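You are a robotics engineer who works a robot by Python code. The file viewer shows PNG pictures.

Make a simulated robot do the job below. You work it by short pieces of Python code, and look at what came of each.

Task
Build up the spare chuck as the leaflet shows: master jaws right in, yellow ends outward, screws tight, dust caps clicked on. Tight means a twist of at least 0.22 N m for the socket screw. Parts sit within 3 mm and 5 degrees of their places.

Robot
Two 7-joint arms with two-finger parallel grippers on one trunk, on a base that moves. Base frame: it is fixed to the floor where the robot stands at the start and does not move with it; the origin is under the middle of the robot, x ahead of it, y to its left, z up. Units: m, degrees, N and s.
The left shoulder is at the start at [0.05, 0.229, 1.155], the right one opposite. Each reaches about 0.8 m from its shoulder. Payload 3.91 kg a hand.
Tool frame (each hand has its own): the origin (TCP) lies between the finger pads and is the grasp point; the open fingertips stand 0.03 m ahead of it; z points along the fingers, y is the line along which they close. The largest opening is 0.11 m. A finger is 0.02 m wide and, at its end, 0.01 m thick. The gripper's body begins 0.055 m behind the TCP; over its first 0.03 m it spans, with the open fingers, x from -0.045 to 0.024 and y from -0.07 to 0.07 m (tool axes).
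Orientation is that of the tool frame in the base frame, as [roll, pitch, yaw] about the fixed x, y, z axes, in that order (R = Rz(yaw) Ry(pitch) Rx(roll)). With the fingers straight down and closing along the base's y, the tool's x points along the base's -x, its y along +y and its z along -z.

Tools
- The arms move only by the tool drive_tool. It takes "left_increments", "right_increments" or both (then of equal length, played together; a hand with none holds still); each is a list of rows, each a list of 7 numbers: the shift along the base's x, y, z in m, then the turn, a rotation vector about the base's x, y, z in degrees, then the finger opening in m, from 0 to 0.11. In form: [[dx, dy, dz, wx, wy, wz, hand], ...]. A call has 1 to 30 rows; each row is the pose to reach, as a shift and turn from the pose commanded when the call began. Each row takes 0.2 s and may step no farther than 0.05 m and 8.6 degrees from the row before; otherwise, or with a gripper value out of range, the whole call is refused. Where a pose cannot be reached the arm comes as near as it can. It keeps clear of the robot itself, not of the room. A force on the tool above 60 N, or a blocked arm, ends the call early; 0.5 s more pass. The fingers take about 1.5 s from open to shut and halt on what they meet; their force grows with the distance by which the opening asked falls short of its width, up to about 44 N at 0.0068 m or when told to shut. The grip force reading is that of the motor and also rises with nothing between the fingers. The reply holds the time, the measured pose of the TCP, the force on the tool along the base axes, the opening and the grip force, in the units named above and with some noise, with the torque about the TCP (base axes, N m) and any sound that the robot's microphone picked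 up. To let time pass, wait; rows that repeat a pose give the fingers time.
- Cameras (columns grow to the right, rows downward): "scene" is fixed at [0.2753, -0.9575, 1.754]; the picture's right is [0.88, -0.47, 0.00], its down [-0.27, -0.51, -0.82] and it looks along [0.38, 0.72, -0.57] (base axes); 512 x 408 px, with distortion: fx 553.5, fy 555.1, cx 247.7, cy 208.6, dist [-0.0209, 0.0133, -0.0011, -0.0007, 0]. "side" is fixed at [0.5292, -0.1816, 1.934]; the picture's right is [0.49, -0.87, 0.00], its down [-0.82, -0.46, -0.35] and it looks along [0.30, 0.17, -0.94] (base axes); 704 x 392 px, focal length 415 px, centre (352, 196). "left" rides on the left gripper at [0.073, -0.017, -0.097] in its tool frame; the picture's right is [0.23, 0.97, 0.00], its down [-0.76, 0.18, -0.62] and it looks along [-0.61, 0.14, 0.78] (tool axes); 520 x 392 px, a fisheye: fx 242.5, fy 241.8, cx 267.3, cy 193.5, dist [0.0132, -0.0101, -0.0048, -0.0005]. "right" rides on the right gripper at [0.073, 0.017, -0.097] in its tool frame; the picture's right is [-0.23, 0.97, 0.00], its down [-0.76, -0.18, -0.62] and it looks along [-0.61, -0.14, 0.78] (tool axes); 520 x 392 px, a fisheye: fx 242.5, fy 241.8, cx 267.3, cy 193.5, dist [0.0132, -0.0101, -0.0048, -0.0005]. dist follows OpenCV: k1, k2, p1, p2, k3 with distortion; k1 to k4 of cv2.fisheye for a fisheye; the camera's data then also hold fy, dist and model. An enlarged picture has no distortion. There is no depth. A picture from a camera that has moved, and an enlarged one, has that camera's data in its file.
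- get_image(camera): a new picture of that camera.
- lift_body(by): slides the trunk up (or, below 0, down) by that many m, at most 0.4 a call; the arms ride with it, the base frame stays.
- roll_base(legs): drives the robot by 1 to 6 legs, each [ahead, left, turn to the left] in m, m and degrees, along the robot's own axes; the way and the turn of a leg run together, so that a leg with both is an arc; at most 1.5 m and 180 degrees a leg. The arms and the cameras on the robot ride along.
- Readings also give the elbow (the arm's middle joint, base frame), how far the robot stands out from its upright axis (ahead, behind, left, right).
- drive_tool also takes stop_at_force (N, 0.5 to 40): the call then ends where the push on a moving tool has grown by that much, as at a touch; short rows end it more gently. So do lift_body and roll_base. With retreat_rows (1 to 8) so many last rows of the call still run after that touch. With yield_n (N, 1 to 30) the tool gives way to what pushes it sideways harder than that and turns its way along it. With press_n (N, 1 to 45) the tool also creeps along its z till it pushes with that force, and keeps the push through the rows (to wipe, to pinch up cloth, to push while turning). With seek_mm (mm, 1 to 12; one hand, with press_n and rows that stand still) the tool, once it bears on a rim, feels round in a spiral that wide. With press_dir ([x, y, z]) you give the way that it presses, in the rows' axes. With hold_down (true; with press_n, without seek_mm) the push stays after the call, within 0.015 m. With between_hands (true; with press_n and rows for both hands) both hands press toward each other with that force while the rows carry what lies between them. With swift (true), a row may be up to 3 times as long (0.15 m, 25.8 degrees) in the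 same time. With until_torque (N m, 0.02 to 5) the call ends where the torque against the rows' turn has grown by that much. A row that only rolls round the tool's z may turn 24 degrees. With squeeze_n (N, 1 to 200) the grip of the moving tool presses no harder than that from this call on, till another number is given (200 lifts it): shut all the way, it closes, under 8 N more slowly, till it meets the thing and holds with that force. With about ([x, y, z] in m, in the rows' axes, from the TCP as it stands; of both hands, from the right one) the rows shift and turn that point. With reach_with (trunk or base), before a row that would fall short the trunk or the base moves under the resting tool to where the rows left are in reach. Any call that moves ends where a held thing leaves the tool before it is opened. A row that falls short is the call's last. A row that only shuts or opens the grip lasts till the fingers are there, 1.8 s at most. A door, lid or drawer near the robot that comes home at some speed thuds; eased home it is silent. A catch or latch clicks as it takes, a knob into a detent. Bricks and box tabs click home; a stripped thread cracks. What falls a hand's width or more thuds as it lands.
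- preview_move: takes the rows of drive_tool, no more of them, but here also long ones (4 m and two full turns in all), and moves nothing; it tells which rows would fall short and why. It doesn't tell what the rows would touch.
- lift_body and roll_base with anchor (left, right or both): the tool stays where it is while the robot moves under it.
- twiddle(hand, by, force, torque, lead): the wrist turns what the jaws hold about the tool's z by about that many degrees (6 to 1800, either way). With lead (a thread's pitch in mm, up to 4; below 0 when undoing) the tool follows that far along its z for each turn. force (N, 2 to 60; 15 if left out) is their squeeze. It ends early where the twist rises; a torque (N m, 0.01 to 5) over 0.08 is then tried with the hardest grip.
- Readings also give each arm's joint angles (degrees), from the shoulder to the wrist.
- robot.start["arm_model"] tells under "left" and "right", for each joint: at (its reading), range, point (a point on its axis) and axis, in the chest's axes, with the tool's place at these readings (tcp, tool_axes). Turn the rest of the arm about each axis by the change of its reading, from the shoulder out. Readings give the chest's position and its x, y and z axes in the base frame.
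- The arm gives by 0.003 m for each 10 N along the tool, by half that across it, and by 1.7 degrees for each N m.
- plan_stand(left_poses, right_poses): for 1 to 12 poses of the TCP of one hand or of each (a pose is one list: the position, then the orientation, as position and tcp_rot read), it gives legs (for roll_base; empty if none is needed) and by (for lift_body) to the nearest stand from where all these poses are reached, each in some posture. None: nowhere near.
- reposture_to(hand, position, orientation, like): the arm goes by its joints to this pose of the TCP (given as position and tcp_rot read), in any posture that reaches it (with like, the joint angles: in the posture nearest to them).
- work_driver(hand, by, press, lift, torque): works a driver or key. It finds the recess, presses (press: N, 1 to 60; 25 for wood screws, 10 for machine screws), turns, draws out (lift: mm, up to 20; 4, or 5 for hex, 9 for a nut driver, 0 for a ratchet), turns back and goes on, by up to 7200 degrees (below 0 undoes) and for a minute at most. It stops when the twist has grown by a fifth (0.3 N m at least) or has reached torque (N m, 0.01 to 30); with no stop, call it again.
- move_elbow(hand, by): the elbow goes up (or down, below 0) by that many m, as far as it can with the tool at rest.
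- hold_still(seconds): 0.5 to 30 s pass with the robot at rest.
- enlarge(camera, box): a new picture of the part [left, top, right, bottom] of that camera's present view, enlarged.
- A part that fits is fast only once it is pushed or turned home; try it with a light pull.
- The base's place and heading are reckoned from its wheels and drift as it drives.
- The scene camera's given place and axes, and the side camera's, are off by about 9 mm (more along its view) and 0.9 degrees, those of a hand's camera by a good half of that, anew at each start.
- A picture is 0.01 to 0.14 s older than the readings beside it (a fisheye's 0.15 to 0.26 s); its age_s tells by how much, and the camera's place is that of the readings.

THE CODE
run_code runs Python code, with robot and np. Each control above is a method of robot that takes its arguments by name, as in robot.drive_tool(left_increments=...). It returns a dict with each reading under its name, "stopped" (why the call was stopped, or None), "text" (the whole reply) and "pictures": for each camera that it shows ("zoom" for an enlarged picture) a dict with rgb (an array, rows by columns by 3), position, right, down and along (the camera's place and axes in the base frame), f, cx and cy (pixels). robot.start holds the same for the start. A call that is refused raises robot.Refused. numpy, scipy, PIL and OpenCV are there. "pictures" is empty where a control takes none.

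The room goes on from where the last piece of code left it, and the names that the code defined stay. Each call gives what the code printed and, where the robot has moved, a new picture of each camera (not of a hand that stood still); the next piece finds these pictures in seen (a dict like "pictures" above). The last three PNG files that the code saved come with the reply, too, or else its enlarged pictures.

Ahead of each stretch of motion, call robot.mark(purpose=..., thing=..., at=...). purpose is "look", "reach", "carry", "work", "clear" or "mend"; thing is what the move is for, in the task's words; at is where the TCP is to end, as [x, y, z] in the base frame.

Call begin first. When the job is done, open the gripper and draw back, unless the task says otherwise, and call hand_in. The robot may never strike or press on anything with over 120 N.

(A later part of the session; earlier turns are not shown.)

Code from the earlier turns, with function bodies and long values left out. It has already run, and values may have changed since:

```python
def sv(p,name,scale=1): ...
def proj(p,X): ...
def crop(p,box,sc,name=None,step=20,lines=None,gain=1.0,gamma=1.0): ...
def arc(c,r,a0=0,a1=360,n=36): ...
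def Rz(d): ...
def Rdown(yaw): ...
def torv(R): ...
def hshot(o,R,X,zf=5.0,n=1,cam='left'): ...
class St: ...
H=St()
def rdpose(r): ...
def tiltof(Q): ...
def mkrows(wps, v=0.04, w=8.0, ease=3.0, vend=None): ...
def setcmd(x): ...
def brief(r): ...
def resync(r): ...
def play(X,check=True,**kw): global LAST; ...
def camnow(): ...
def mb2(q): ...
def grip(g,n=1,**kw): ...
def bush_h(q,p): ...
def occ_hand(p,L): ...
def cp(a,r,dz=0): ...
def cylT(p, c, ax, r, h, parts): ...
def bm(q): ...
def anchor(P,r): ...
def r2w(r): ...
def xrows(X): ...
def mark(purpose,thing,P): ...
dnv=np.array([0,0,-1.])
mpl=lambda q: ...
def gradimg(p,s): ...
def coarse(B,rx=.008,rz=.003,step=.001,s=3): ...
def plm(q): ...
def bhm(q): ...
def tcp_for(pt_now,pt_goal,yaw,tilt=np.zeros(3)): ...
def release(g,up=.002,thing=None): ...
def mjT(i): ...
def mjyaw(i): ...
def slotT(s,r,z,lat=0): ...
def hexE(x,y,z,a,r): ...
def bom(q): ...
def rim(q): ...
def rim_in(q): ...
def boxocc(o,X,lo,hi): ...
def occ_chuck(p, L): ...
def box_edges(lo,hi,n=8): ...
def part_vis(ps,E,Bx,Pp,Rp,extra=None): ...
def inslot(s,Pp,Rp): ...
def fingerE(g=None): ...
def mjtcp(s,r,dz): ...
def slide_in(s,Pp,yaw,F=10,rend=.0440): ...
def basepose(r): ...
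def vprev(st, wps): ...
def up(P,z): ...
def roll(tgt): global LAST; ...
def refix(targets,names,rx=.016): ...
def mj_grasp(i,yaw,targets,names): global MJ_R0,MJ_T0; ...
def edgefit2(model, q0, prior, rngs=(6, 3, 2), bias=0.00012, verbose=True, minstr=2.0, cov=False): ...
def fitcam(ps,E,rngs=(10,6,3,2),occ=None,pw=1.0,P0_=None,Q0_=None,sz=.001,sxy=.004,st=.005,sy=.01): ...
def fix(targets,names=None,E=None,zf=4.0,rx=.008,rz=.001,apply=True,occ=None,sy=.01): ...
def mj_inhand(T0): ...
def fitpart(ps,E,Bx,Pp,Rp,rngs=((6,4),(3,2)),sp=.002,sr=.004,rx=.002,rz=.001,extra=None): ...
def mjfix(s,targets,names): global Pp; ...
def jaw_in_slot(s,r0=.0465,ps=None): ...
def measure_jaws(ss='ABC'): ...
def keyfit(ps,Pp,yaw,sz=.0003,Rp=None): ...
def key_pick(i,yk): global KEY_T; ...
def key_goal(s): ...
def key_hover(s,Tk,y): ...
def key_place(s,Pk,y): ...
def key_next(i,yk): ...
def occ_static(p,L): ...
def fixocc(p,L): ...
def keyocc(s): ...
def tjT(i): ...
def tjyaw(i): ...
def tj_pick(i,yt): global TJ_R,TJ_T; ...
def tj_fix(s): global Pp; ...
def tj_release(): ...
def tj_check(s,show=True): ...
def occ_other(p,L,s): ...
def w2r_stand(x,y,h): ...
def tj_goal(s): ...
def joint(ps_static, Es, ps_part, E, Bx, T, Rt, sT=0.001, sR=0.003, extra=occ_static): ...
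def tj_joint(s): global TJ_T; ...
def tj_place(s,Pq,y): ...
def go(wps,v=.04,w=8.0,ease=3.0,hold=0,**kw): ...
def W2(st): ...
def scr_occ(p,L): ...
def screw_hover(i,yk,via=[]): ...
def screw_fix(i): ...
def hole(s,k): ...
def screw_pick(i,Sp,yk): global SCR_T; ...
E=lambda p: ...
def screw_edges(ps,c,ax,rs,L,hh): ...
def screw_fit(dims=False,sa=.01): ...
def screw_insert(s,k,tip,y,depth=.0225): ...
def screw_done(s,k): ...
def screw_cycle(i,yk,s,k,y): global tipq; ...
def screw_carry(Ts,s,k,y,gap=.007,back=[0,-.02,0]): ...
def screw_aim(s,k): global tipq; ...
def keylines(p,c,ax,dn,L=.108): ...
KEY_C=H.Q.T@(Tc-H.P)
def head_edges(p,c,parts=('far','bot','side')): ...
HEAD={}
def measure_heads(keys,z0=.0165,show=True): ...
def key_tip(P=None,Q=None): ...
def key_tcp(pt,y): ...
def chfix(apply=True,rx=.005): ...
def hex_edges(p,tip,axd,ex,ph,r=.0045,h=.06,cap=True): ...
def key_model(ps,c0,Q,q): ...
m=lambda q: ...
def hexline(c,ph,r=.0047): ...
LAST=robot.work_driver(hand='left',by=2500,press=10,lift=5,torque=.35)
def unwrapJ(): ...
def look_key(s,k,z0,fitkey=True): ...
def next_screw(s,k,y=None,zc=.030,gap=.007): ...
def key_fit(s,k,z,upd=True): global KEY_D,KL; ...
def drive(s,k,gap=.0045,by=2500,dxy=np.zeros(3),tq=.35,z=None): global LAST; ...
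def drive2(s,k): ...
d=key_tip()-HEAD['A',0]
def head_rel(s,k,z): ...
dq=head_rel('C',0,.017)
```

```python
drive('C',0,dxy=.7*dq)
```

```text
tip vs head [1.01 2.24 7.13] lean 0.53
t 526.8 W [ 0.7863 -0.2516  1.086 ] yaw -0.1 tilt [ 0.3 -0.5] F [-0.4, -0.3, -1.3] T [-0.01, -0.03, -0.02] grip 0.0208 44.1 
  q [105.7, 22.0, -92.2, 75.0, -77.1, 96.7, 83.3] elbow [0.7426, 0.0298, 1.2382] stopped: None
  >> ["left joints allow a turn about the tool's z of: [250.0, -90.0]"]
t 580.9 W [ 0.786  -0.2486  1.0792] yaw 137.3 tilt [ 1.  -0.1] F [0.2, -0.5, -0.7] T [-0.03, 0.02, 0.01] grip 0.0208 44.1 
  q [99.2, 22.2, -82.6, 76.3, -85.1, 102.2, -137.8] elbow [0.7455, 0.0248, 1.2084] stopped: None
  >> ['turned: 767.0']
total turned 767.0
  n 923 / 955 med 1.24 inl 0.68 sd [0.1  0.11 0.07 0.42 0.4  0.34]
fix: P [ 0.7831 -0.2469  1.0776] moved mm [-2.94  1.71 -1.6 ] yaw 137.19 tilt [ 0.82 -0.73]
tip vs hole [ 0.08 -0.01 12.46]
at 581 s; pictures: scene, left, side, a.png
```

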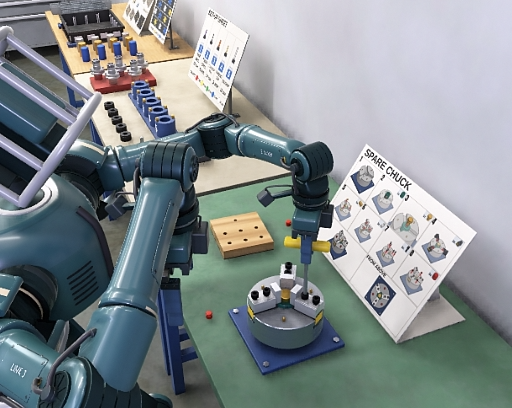

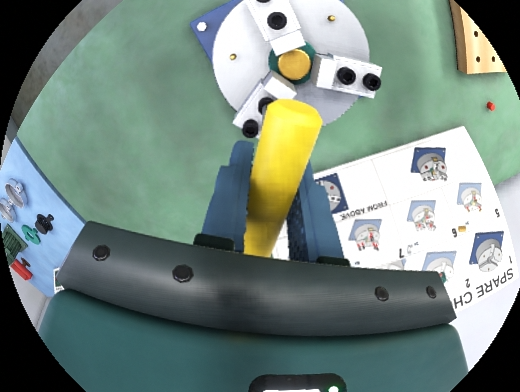

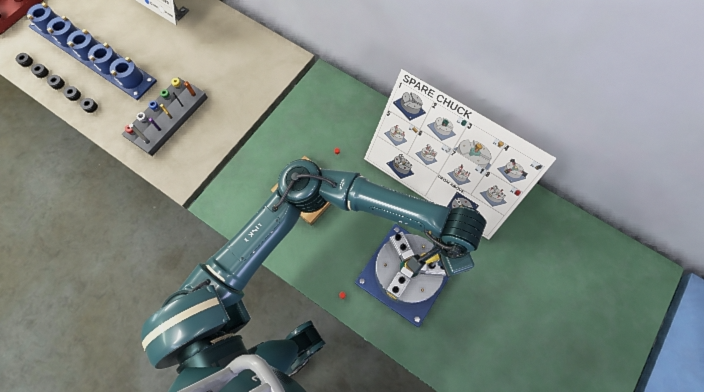

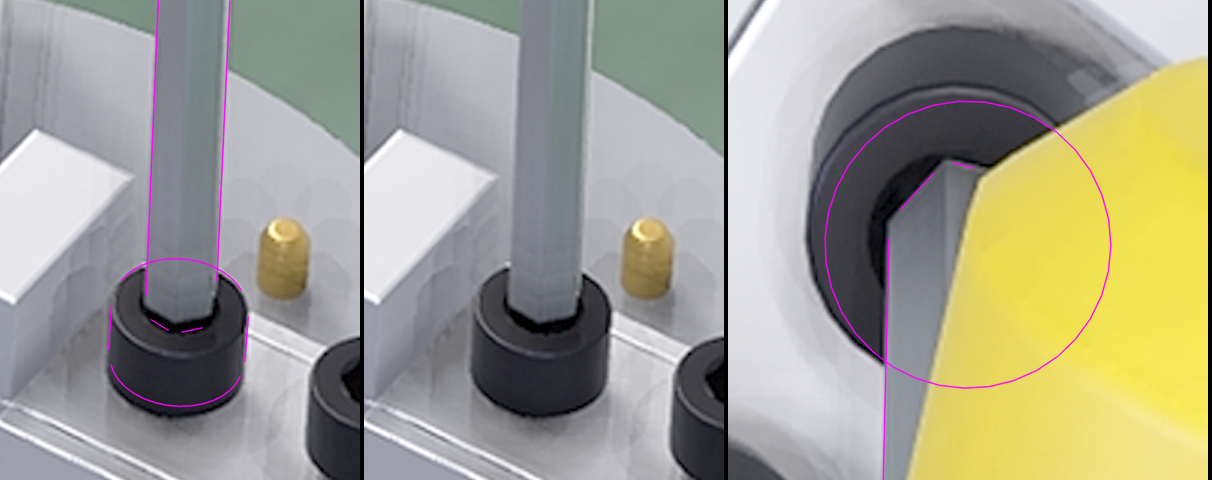

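```python
def drive2(s,k):
    t=key_tip();d=t-HEAD[s,k];d[2]=0;print('tip aside',(d*1000).round(2));assert np.linalg.norm(d)<.0025
    drive(s,k,dxy=d*.9,z=t[2]-hole(s,k)[2]+.0003)
drive2('C',0)
```

```text
tip aside [0.47 0.45 0.  ]
tip vs head [ 0.05  0.05 -0.3 ] lean 1.1
t 582.4 W [ 0.7843 -0.2479  1.083 ] yaw 137.1 tilt [0.2 0.8] F [-0.5, -0.5, -1.6] T [-0.02, 0.02, 0.0] grip 0.0208 44.1 
  q [98.9, 21.0, -81.2, 74.1, -85.3, 104.4, -138.7] elbow [0.7467, 0.0169, 1.2042] stopped: None
  >> ["left joints allow a turn about the tool's z of: [30.0, -310.0]"]
t 635.4 W [ 0.7823 -0.2466  1.0688] yaw -146.4 tilt [ 0.1 -0.3] F [-1.2, 0.3, 0.8] T [-0.01, 0.04, -0.01] grip 0.0208 43.4 
  q [97.8, 22.3, -82.0, 76.4, -85.6, 102.0, -61.3] elbow [0.7497, 0.0258, 1.1981] stopped: the twist has grown
  >> ['turned: 714.0', 'stopped: the twist has grown']
total turned 1481.0
  n 702 / 712 med 0.85 inl 0.79 sd [0.1  0.09 0.05 0.32 0.31 0.25]
fix: P [ 0.7833 -0.2493  1.0704] moved mm [ 1.07 -2.73  1.66] yaw -146.10 tilt [ 0.31 -0.38]
tip vs hole [ 0.52 -0.52  5.3 ]
at 635 s; pictures: scene, left, side, a.png
```

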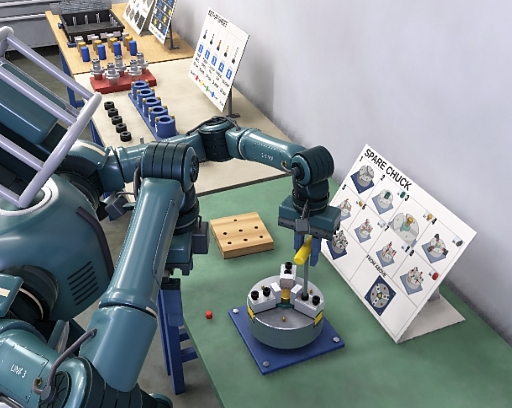

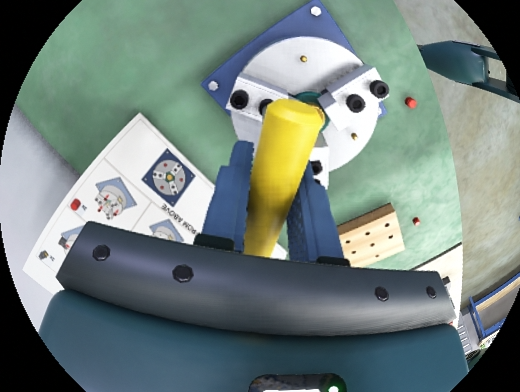

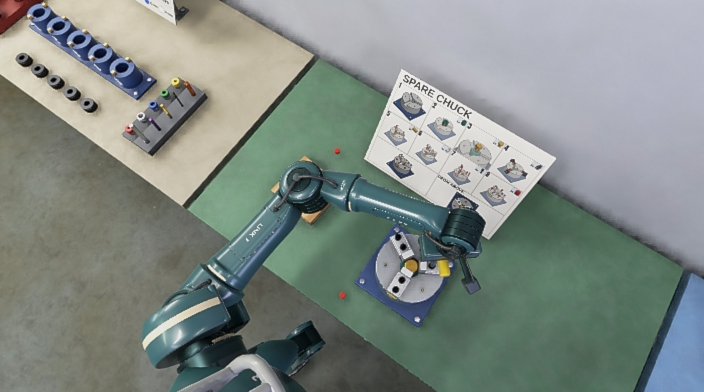

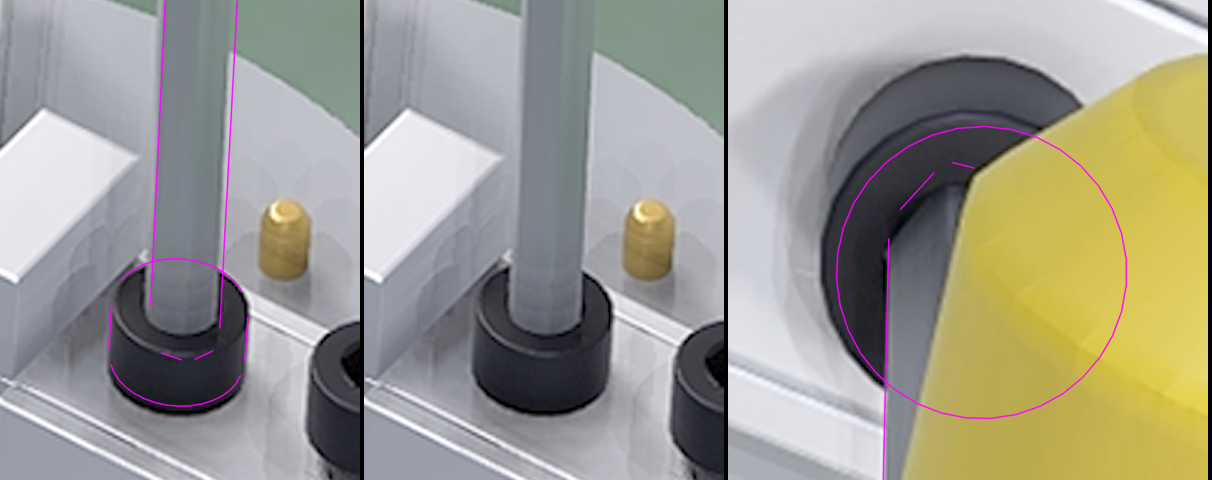

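```python
next_screw('C',1);key_fit('C',1,.017);dq=head_rel('C',1,.017)
```

```text
t 637.1 W [ 0.795  -0.275   1.0891] yaw -146.4 tilt [-0.4  0. ] F [-0.1, 0.7, -1.0] T [0.01, 0.03, -0.02] grip 0.0208 44.7 
  q [101.5, 16.1, -84.9, 64.9, -83.0, 102.1, -66.2] elbow [0.7344, -0.0089, 1.2168] stopped: None
  >> ["left joints allow a turn about the tool's z of: [100.0, -240.0]"]
  n 928 / 928 med 0.76 inl 0.85 sd [0.12 0.1  0.05 0.33 0.33 0.27]
fix: P [ 0.7952 -0.2747  1.0898] moved mm [ 0.42 -0.28  0.64] yaw -146.23 tilt [-0.06 -0.02]
  n 84 / 85 med 0.86 inl 0.62 sd [0.09 0.07 0.19]
key moved in hand [-0.09  0.17  0.37]
tip vs head [ 0.27 -0.13  7.24]
  n 32 / 32 med 0.62 inl 0.97 sd [0.14 0.08 0.1 ]
head by hand camera [-0.29 -1.06  0.  ]
at 637 s; pictures: scene, left, side, a.png, b.png
```

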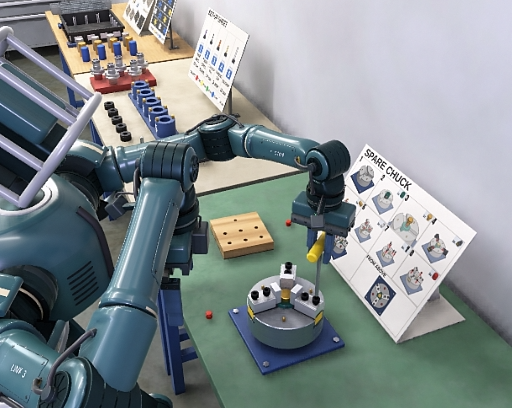

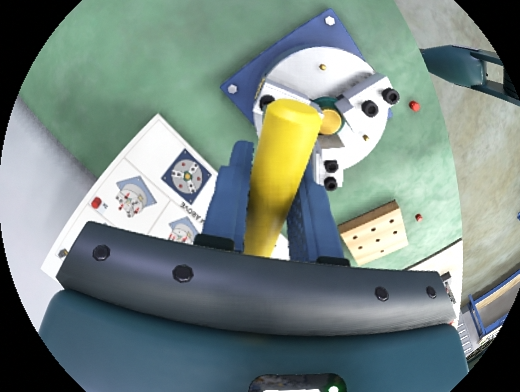

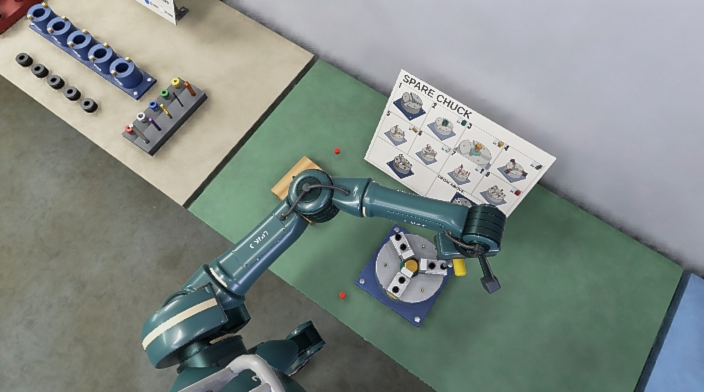

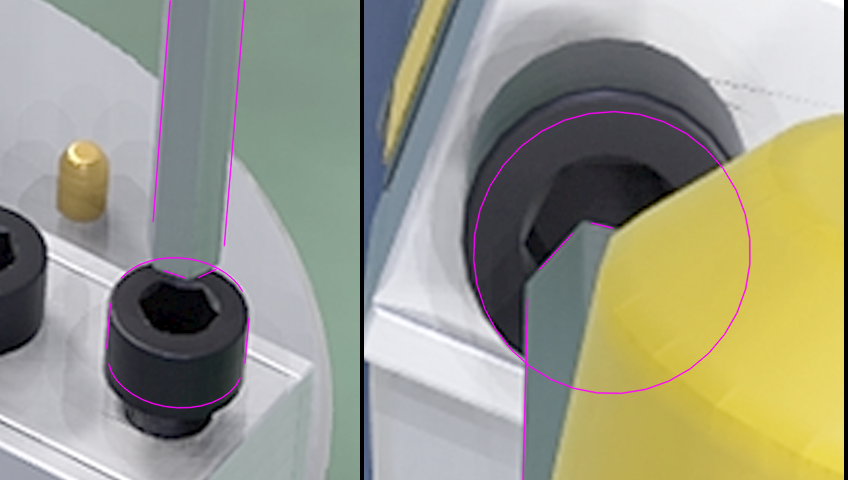

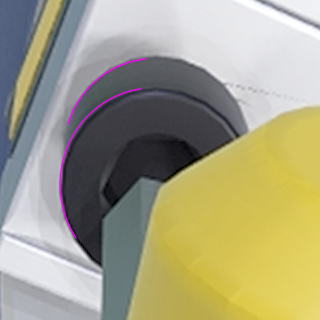

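```python
drive('C',1,dxy=.5*dq)
```

```text
tip vs head [0.41 0.4  7.24] lean 0.06
t 692.6 W [ 0.7965 -0.2763  1.0797] yaw 149.0 tilt [0.1 0.7] F [0.4, -0.4, -0.5] T [-0.01, 0.05, 0.0] grip 0.0208 44.5 
  q [98.4, 15.5, -81.5, 65.0, -87.1, 103.9, -130.6] elbow [0.7397, -0.0082, 1.2033] stopped: None
  >> ['turned: 644.0']
total turned 644.0
  n 1190 / 1199 med 1.32 inl 0.62 sd [0.07 0.06 0.05 0.21 0.25 0.19]
fix: P [ 0.7951 -0.2741  1.0789] moved mm [-1.36  2.2  -0.75] yaw 149.08 tilt [-0.03  0.4 ]
tip vs hole [-0.72 -0.13 13.38]
at 693 s; pictures: scene, left, side, a.png
```

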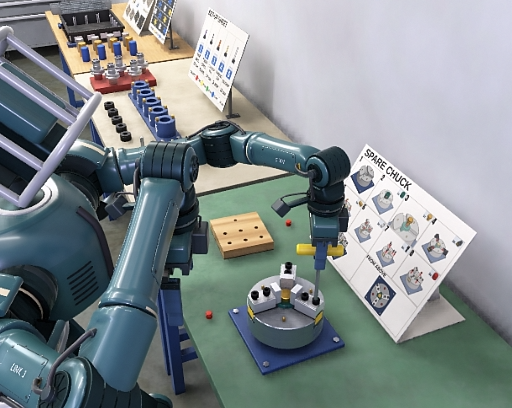

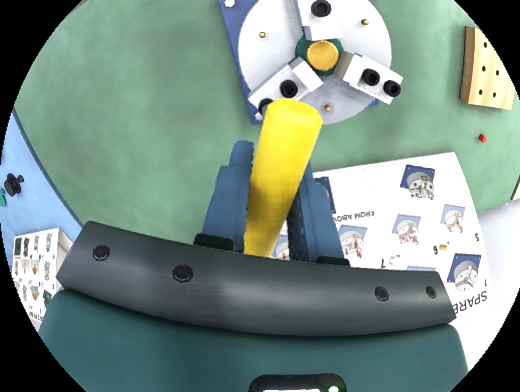

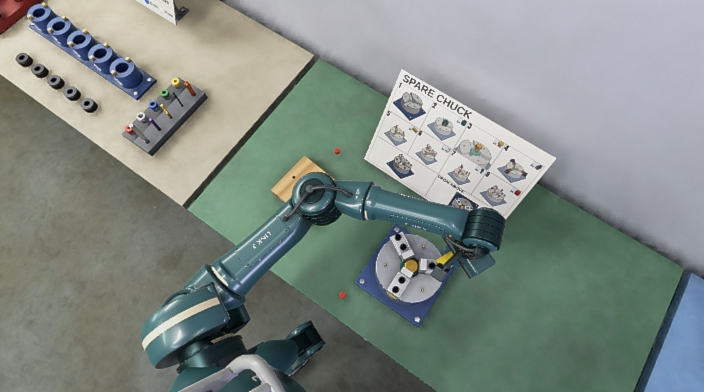

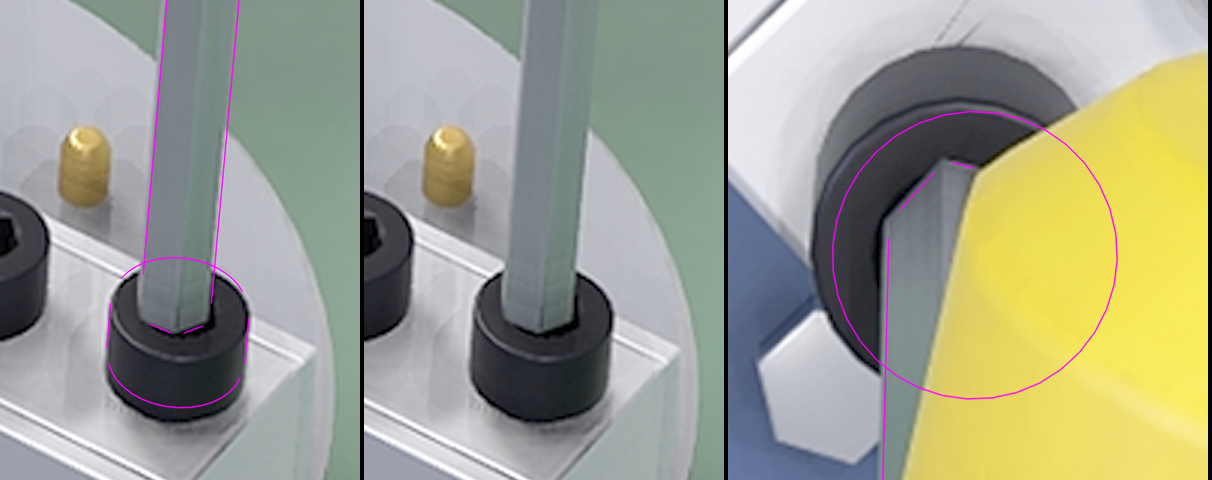

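```python
t=key_tip();d=t-HEAD['C',1];d[2]=0
drive('C',1,dxy=d*.5,z=t[2]-hole('C',1)[2]-.0003)
```

```text
tip vs head [-0.28  0.1   0.3 ] lean 0.4
t 693.7 W [ 0.795  -0.2747  1.0852] yaw 149.0 tilt [0.1 0.7] F [0.2, -1.0, -2.1] T [0.0, -0.01, 0.0] grip 0.0208 44.2 
  q [98.8, 15.3, -81.4, 64.6, -87.0, 104.3, -130.8] elbow [0.7424, -0.0114, 1.2052] stopped: None
  >> ["left joints allow a turn about the tool's z of: [40.0, -300.0]"]
t 753.9 W [ 0.7943 -0.2737  1.0769] yaw 144.9 tilt [0.4 0.8] F [-0.6, 0.1, 0.0] T [-0.01, 0.0, -0.02] grip 0.0208 43.6 
  q [97.8, 15.7, -80.9, 65.8, -88.2, 103.9, -134.3] elbow [0.7407, -0.0092, 1.1991] stopped: None
  >> ['turned: 352.0']
total turned 996.0
  n 1096 / 1106 med 1.32 inl 0.62 sd [0.07 0.07 0.05 0.28 0.28 0.23]
fix: P [ 0.7955 -0.274   1.0747] moved mm [ 1.14 -0.34 -2.21] yaw 145.06 tilt [0.32 0.3 ]
tip vs hole [ 0.31 -0.32  9.18]
at 754 s; pictures: scene, left, side, a.png
```

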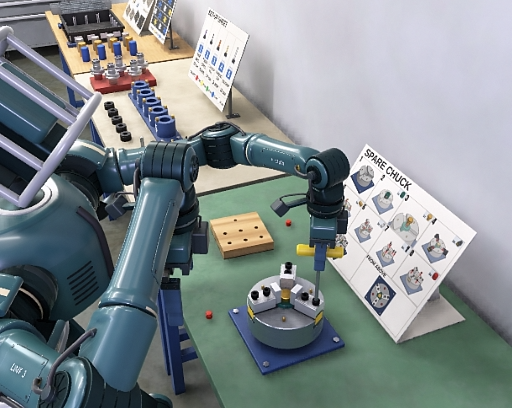

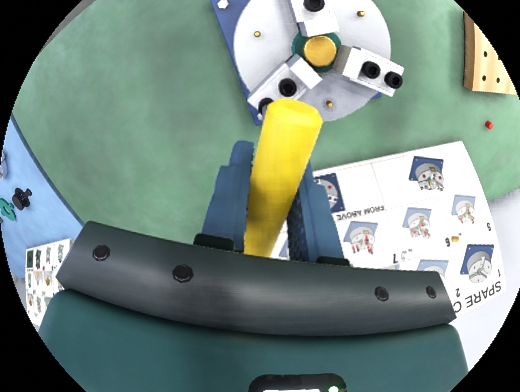

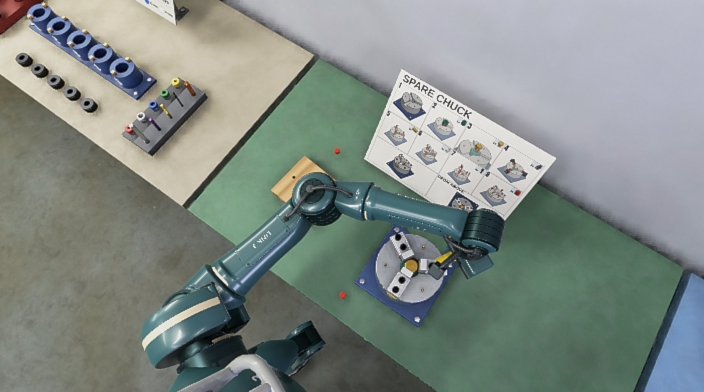

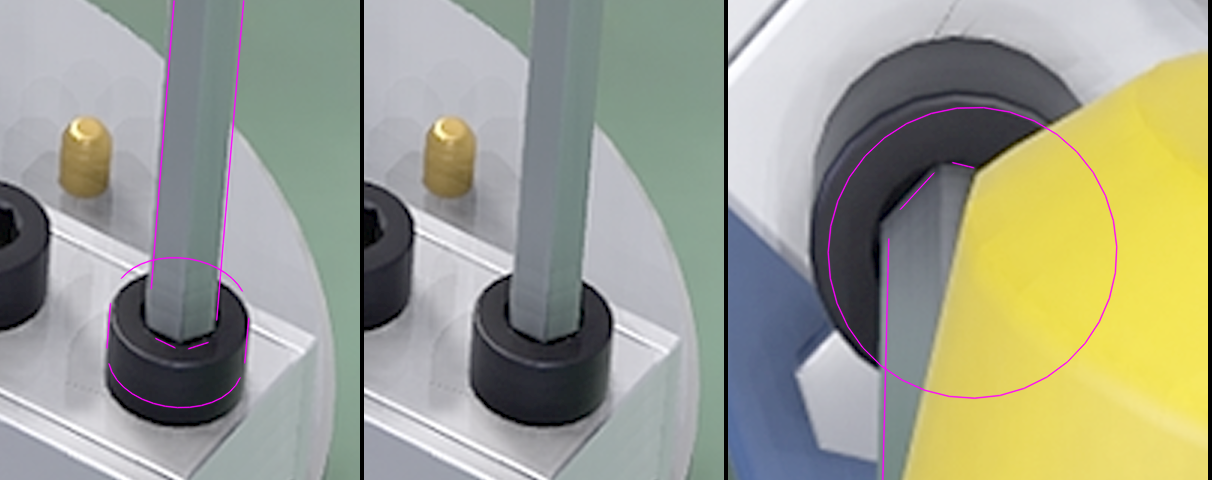

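```python
t=key_tip();d=t-HEAD['C',1];d[2]=0
drive('C',1,dxy=d*.8,z=.0102)
```

```text
tip vs head [ 0.1   0.   -1.02] lean 0.44
t 755.0 W [ 0.795  -0.2729  1.0791] yaw 144.9 tilt [0.1 0.3] F [-0.6, -0.6, -1.9] T [-0.01, -0.01, 0.01] grip 0.0208 43.5 
  q [98.1, 16.0, -80.5, 65.7, -87.8, 104.1, -134.5] elbow [0.7392, -0.0086, 1.2019] stopped: None
  >> ["left joints allow a turn about the tool's z of: [30.0, -310.0]"]
t 791.2 W [ 0.7947 -0.2756  1.0678] yaw -28.0 tilt [-0.1 -0.5] F [0.1, 1.2, -0.8] T [0.06, 0.1, 0.0] grip 0.0208 44.4 
  q [98.0, 16.5, -82.7, 66.4, -86.4, 101.5, 52.9] elbow [0.7395, -0.0054, 1.2014] stopped: the twist has grown
  >> ['turned: 4.0', 'stopped: the twist has grown']
total turned 1000.0
  n 726 / 768 med 1.24 inl 0.68 sd [0.11 0.11 0.08 0.34 0.37 0.34]
fix: P [ 0.7983 -0.2763  1.0703] moved mm [ 3.59 -0.71  2.48] yaw -27.89 tilt [-0.7 -0.1]
tip vs hole [-0.21 -0.91  4.77]
at 791 s; pictures: scene, left, side, a.png
```

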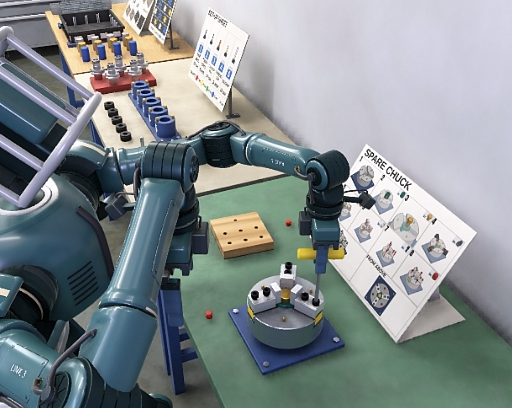

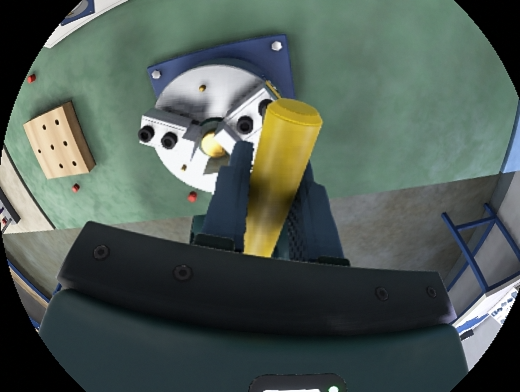

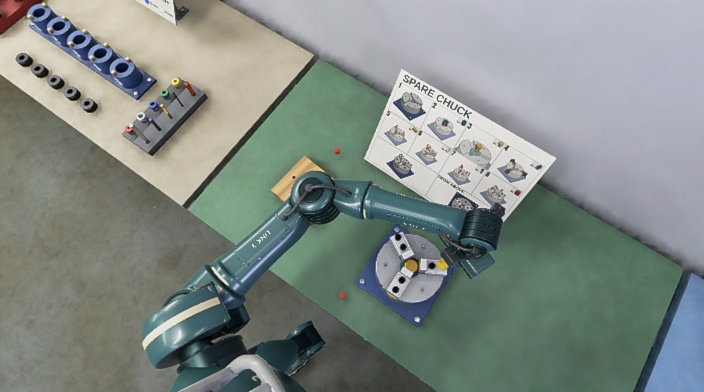

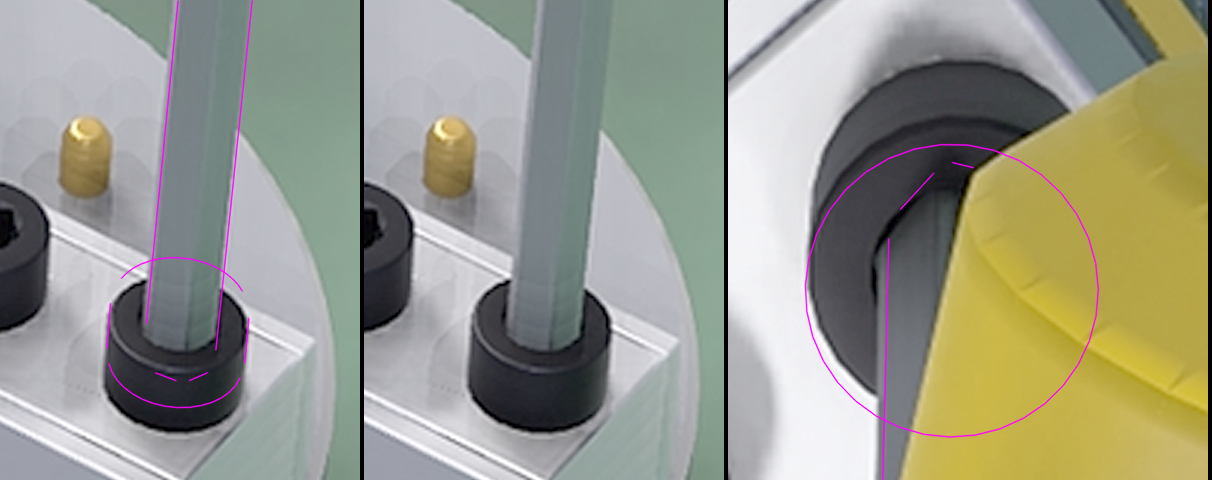

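```python
def twist(deg,n,**kw):
    global LAST
    az=rdpose(LAST)[1][:,2]
    rows=[[0,0,0,*(float(x) for x in az*deg*(i+1)/n),0.0] for i in range(n)]
    LAST=robot.drive_tool(left_increments=rows,**kw);brief(LAST);resync(LAST);unwrapJ()
mark('work','socket screw',H.P)
y0=H.yaw;twist(14,14,until_torque=.27);print('turned',y0-H.yaw)
```

```text
t 792.7 W [ 0.7996 -0.2763  1.0709] yaw -31.6 tilt [-0.7 -0.5] F [-0.4, 0.3, -1.3] T [-0.01, 0.04, 0.18] grip 0.0208 44.2 
  q [97.9, 16.5, -82.5, 66.2, -86.2, 101.5, 49.0] elbow [0.7395, -0.0054, 1.2014] stopped: stopped in row 6 (left hand): the torque grew by the amount asked; the commanded pose is now the measured one
  >> ["left joints allow a turn about the tool's z of: [220.0, -120.0]", 'stopped in row 6 (left hand): the torque grew by the amount asked; the commanded pose is now the measured one']
turned 3.676233200797242
at 793 s; pictures: scene, left, side
```

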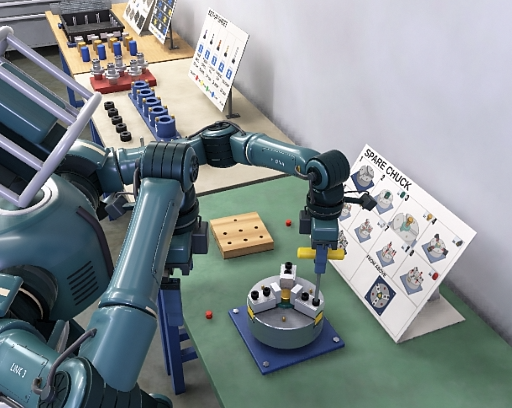

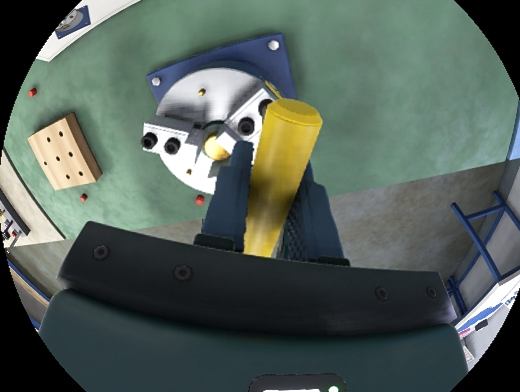

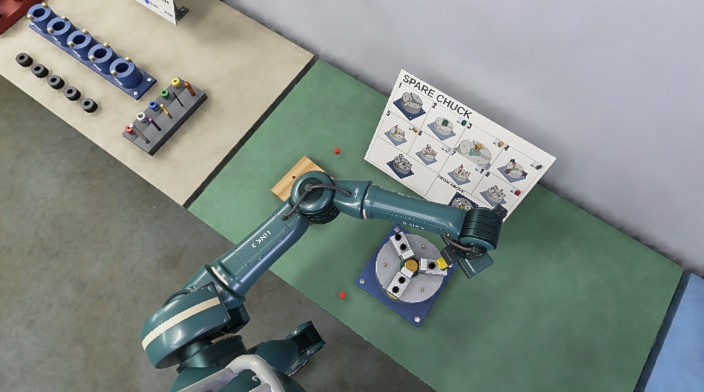

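```python
def next_screw(s,k,y=None,zc=.030,gap=.007,ease=0):
    y0=H.yaw+ease;y=y0 if y is None else y
    Th=key_tcp(HEAD[s,k]+[0,0,gap],y);mark('carry','T-handle hex key',Th)
    zt=key_tcp(hole(s,k)+[0,0,zc],y)[2];t=torv(H.Q@Rdown(H.yaw).T)
    pre=[(H.P+[0,0,.0005],y0,None,0,t)] if ease else []
    go(pre+[(H.P+[0,0,.009],y0,None,.002,t),(up(H.P,zt),None,None,.007),(up(Th,zt),y,None,.005),(Th,y,None,0)],v=.018,hold=1)
    return chfix(rx=.005)
next_screw('B',0,ease=3);key_fit('B',0,.017);dq=head_rel('B',0,.0165)
```

```text
t 795.4 W [ 0.7176 -0.2042  1.0895] yaw -28.7 tilt [-0.2  0. ] F [-0.2, 1.1, -1.1] T [-0.02, -0.01, -0.03] grip 0.0208 44.0 
  q [101.4, 30.6, -82.2, 97.5, -78.2, 102.0, 70.2] elbow [0.7508, 0.0732, 1.2186] stopped: None
  >> ["left joints allow a turn about the tool's z of: [240.0, -100.0]"]
  n 1190 / 1215 med 0.82 inl 0.73 sd [0.05 0.06 0.04 0.19 0.17 0.14]
fix: P [ 0.7172 -0.2053  1.0893] moved mm [-1.42 -0.89  0.01] yaw -28.62 tilt [-0.35  0.48]
  n 84 / 85 med 1.13 inl 0.83 sd [0.06 0.07 0.12]
key moved in hand [-0.33 -0.46  0.39]
tip vs head [-2.26  0.76  6.53]
  n 34 / 35 med 0.86 inl 0.91 sd [0.1  0.11 0.1 ]
head by hand camera [ 0.64 -0.06  0.  ]
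at 795 s; pictures: scene, left, side, a.png, b.png
```

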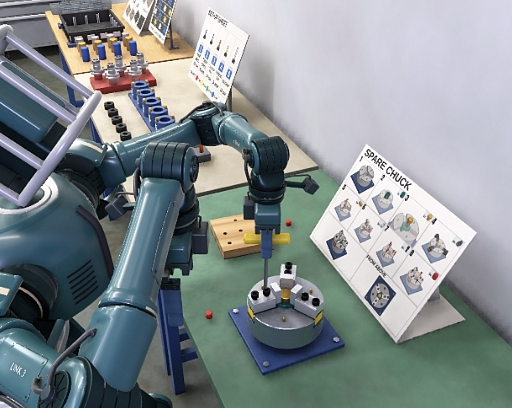

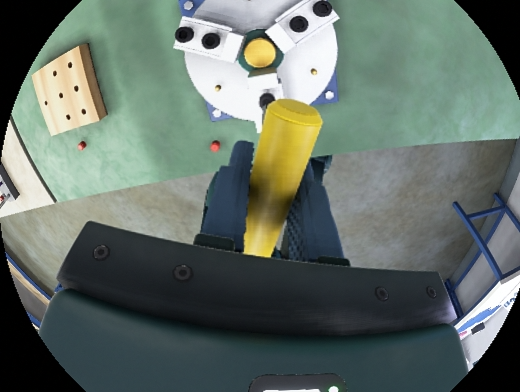

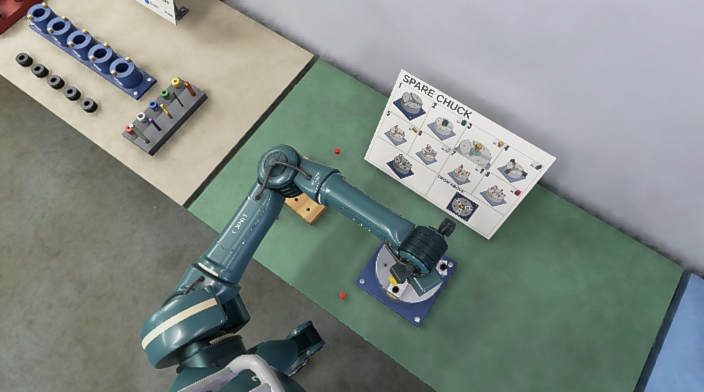

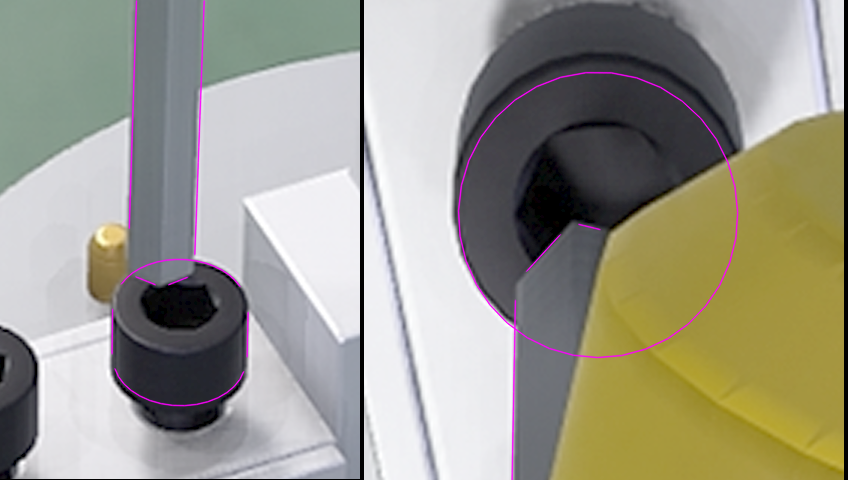

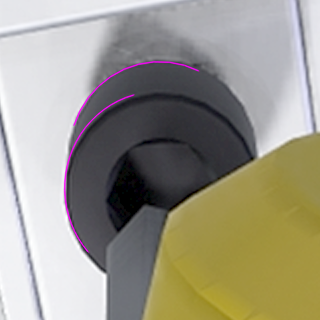

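```python
drive('B',0,dxy=.7*dq)
```

```text
tip vs head [-2.71  0.8   6.53] lean 0.59
t 796.4 W [ 0.7196 -0.2051  1.0862] yaw -28.7 tilt [ 0.4 -0.3] F [0.2, 0.8, -0.3] T [0.03, 0.01, 0.02] grip 0.0208 44.4 
  q [101.2, 30.7, -82.3, 97.6, -78.9, 101.6, 70.0] elbow [0.7506, 0.0715, 1.2143] stopped: None
  >> ["left joints allow a turn about the tool's z of: [240.0, -100.0]"]
t 850.9 W [ 0.7194 -0.2019  1.0827] yaw 124.7 tilt [1.4 0. ] F [0.0, -0.6, -1.3] T [-0.02, 0.0, -0.01] grip 0.0208 43.7 
  q [98.8, 31.0, -80.0, 99.1, -81.5, 103.3, -135.7] elbow [0.7564, 0.0724, 1.206] stopped: None
  >> ['turned: 71.0']
total turned 71.0
  n 565 / 596 med 0.99 inl 0.93 sd [0.12 0.12 0.07 0.35 0.4  0.27]
fix: P [ 0.7152 -0.2006  1.0809] moved mm [-4.13  1.31 -1.85] yaw 124.73 tilt [ 1.37 -0.25]
tip vs hole [-0.36  0.04 15.09]
at 851 s; pictures: scene, left, side, a.png
```

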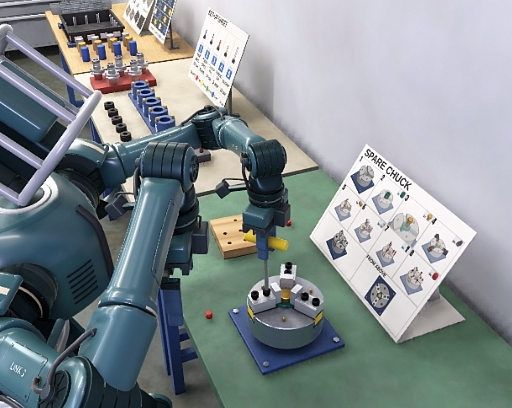

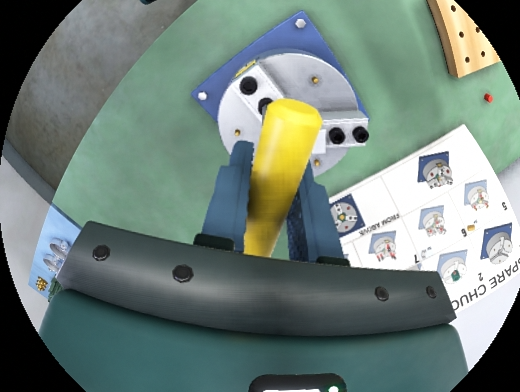

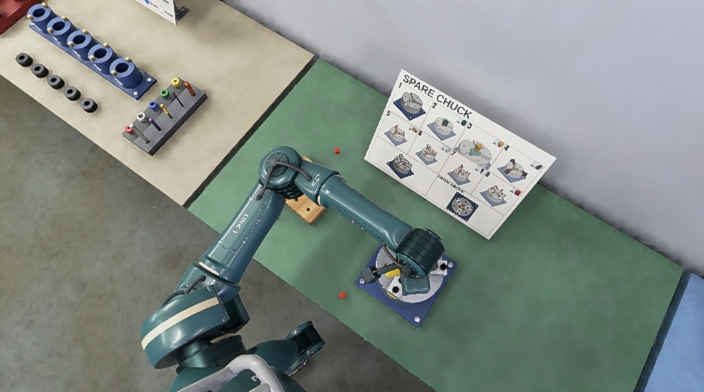

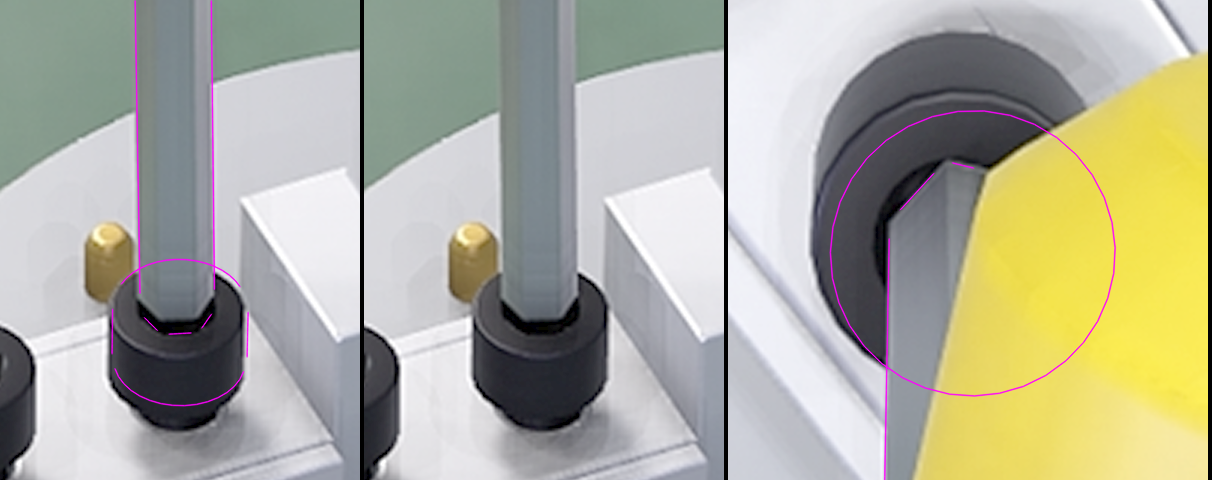

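```python
def rewind(s,k,z,turn=240):
    y=H.yaw+turn;hp=up(HEAD[s,k],hole(s,k)[2]+z)
    Th=key_tcp(hp+[.0015,-.001,.0065],y);mark('work','socket screw',Th)
    go([(key_tcp(key_tip()+[0,0,.004],H.yaw),None,None,0),(Th,y,None,0)],v=.01,hold=1,ease=2)
    chfix(rx=.006);key_fit(s,k,z);return head_rel(s,k,z)
dq=rewind('B',0,.0152)
```

```text
PREVIEW: left hand would fall short: row 25, 26, 27, 28, 29, 30 (row 25: joint 7 at its end (1 is at the shoulder); short by 0.0 m and 139.0 degrees; another posture of the arm reaches the last pose; with reach_with the robot looks for a place from which the rows are in reach)
Traceback (most recent call last):
  File "code142", line 6, in <module>
    dq=rewind('B',0,.0152)
  File "code142", line 4, in rewind
    go([(key_tcp(key_tip()+[0,0,.004],H.yaw),None,None,0),(Th,y,None,0)],v=.01,hold=1,ease=2)
    ~~^^^^^^^^^^^^^^^^^^^^^^^^^^^^^^^^^^^^^^^^^^^^^^^^^^^^^^^^^^^^^^^^^^^^^^^^^^^^^^^^^^^^^^^
  File "code87", line 6, in go
    return play(X,**kw)
  File "code31", line 52, in play
    if 'every row' not in t: print('PREVIEW:',t);raise RuntimeError('unreachable')
                                                 ^^^^^^^^^^^^^^^^^^^^^^^^^^^^^^^^^
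RuntimeError: unreachable
at 851 s; pictures: scene, side
```

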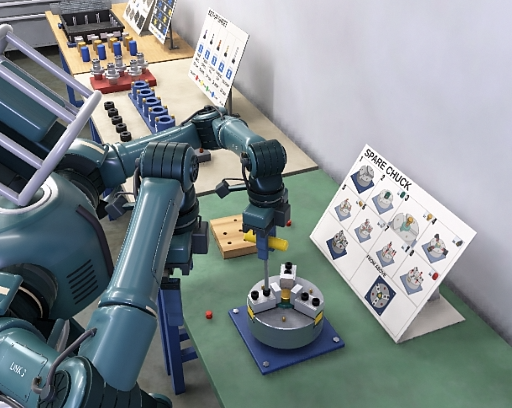

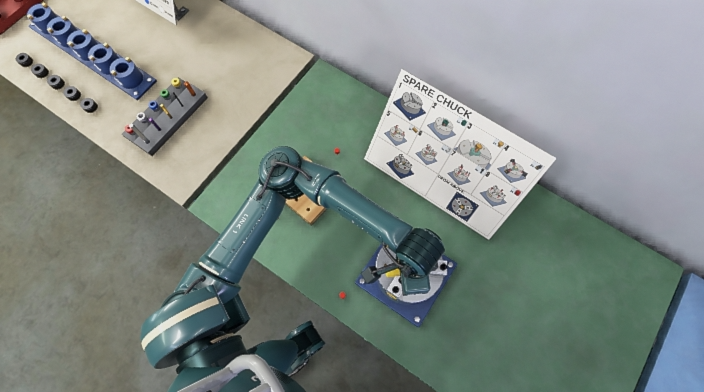

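```python
def rewind(s,k,z,turn=240):
    global LAST
    Th=key_tcp(key_tip()+[0,0,.0055],H.yaw);mark('work','socket screw',Th)
    go([(Th,None,None,0)],v=.01,ease=1.5)
    az=Rz(-H.dpos)@H.Q[:,2];n=14;f=(1-np.cos(np.linspace(0,np.pi,n+1)[1:]))/2;f=.5*f+.5*np.arange(1,n+1)/n;f=np.r_[f[:-1],.985,.998,1]
    assert np.diff(np.r_[0,f]).max()*turn<24
    rows=[[0,0,0,*(float(x) for x in -az*turn*a),0.0] for a in f]
    t=robot.preview_move(left_increments=rows)['text'];assert 'every row' in t,t
    LAST=robot.drive_tool(left_increments=rows);brief(LAST);resync(LAST);unwrapJ()
    chfix(rx=.006);key_fit(s,k,z);return head_rel(s,k,z)
dq=rewind('B',0,.0152)
```

```text
t 851.8 W [ 0.7183 -0.2023  1.0864] yaw 124.6 tilt [-0.1  0.1] F [-0.1, -1.1, -1.0] T [-0.02, 0.01, 0.02] grip 0.0208 43.8 
  q [101.8, 31.1, -82.9, 97.1, -78.0, 101.7, -137.5] elbow [0.7548, 0.071, 1.2166] stopped: None
  >> ["left joints allow a turn about the tool's z of: [30.0, -330.0]"]
t 855.2 W [ 0.7199 -0.2005  1.0871] yaw 4.5 tilt [ 0.1 -0.2] F [0.0, 0.9, -1.4] T [0.01, 0.0, -0.04] grip 0.0208 44.4 
  q [116.8, 30.6, -102.7, 97.3, -67.2, 88.7, 98.4] elbow [0.7334, 0.0796, 1.2808] stopped: None
  >> ["left joints allow a turn about the tool's z of: [270.0, -90.0]"]
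  n 1066 / 1129 med 0.86 inl 0.72 sd [0.07 0.06 0.05 0.21 0.23 0.16]
fix: P [ 0.7229 -0.2016  1.0881] moved mm [ 2.99 -1.07  1.01] yaw 4.41 tilt [-0.44  0.23]
  n 90 / 91 med 0.6 inl 0.97 sd [0.05 0.06 0.1 ]
key moved in hand [ 0.11 -0.08 -0.26]
tip vs head [2.48 3.34 7.34]
  n 5 / 5 med 0.69 inl 1.0 sd [0.83 0.12 0.1 ]
head by hand camera [2.03 0.55 0.  ]
at 855 s; pictures: scene, left, side, a.png, b.png
```

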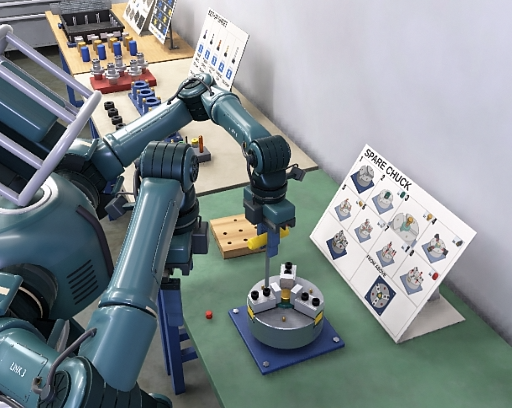

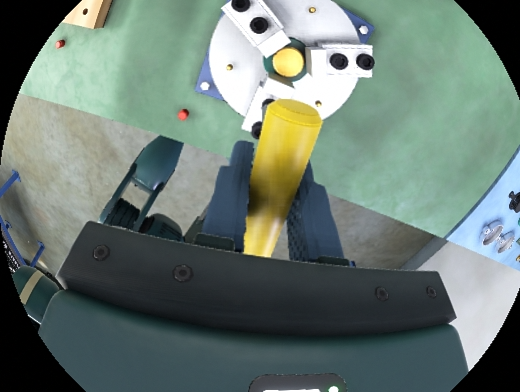

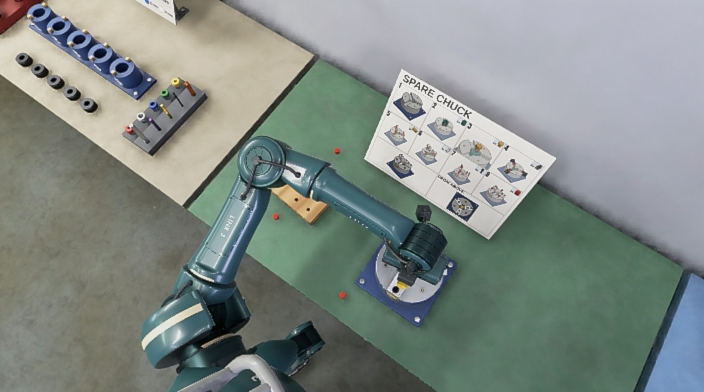

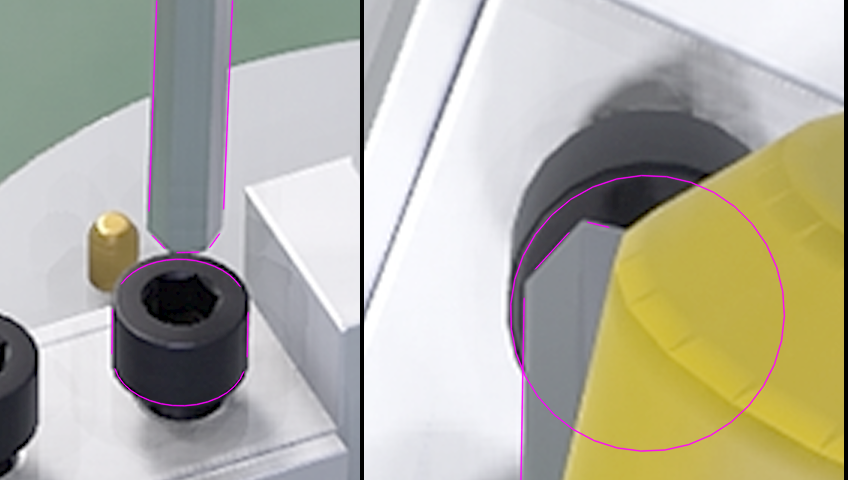

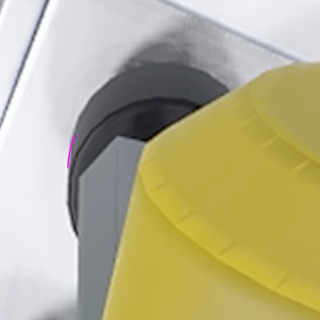

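```python
drive('B',0,dxy=np.array([.0004,0,0]),z=.0156)
```

```text
tip vs head [2.08 3.34 6.94] lean 0.5
t 856.3 W [ 0.719  -0.2049  1.0834] yaw 4.9 tilt [ 0.5 -0.5] F [1.0, 0.8, -0.9] T [0.0, -0.02, -0.01] grip 0.0208 44.0 
  q [116.7, 30.3, -102.8, 97.9, -67.8, 88.0, 99.6] elbow [0.7337, 0.0797, 1.2804] stopped: None
  >> ["left joints allow a turn about the tool's z of: [270.0, -90.0]"]
t 908.8 W [ 0.7195 -0.2029  1.0777] yaw 130.8 tilt [1.  0.1] F [0.4, 0.3, -1.3] T [-0.02, 0.02, 0.01] grip 0.0208 43.4 
  q [98.3, 30.9, -79.6, 98.7, -81.5, 103.5, -129.7] elbow [0.7529, 0.0704, 1.2018] stopped: None
  >> ['turned: 323.0']
total turned 394.0
  n 545 / 569 med 0.95 inl 0.9 sd [0.13 0.12 0.07 0.35 0.41 0.27]
fix: P [ 0.7161 -0.2009  1.0771] moved mm [-3.45  2.02 -0.62] yaw 130.92 tilt [ 0.93 -0.24]
tip vs hole [-0.44 -0.15 11.53]
at 909 s; pictures: scene, left, side, a.png
```

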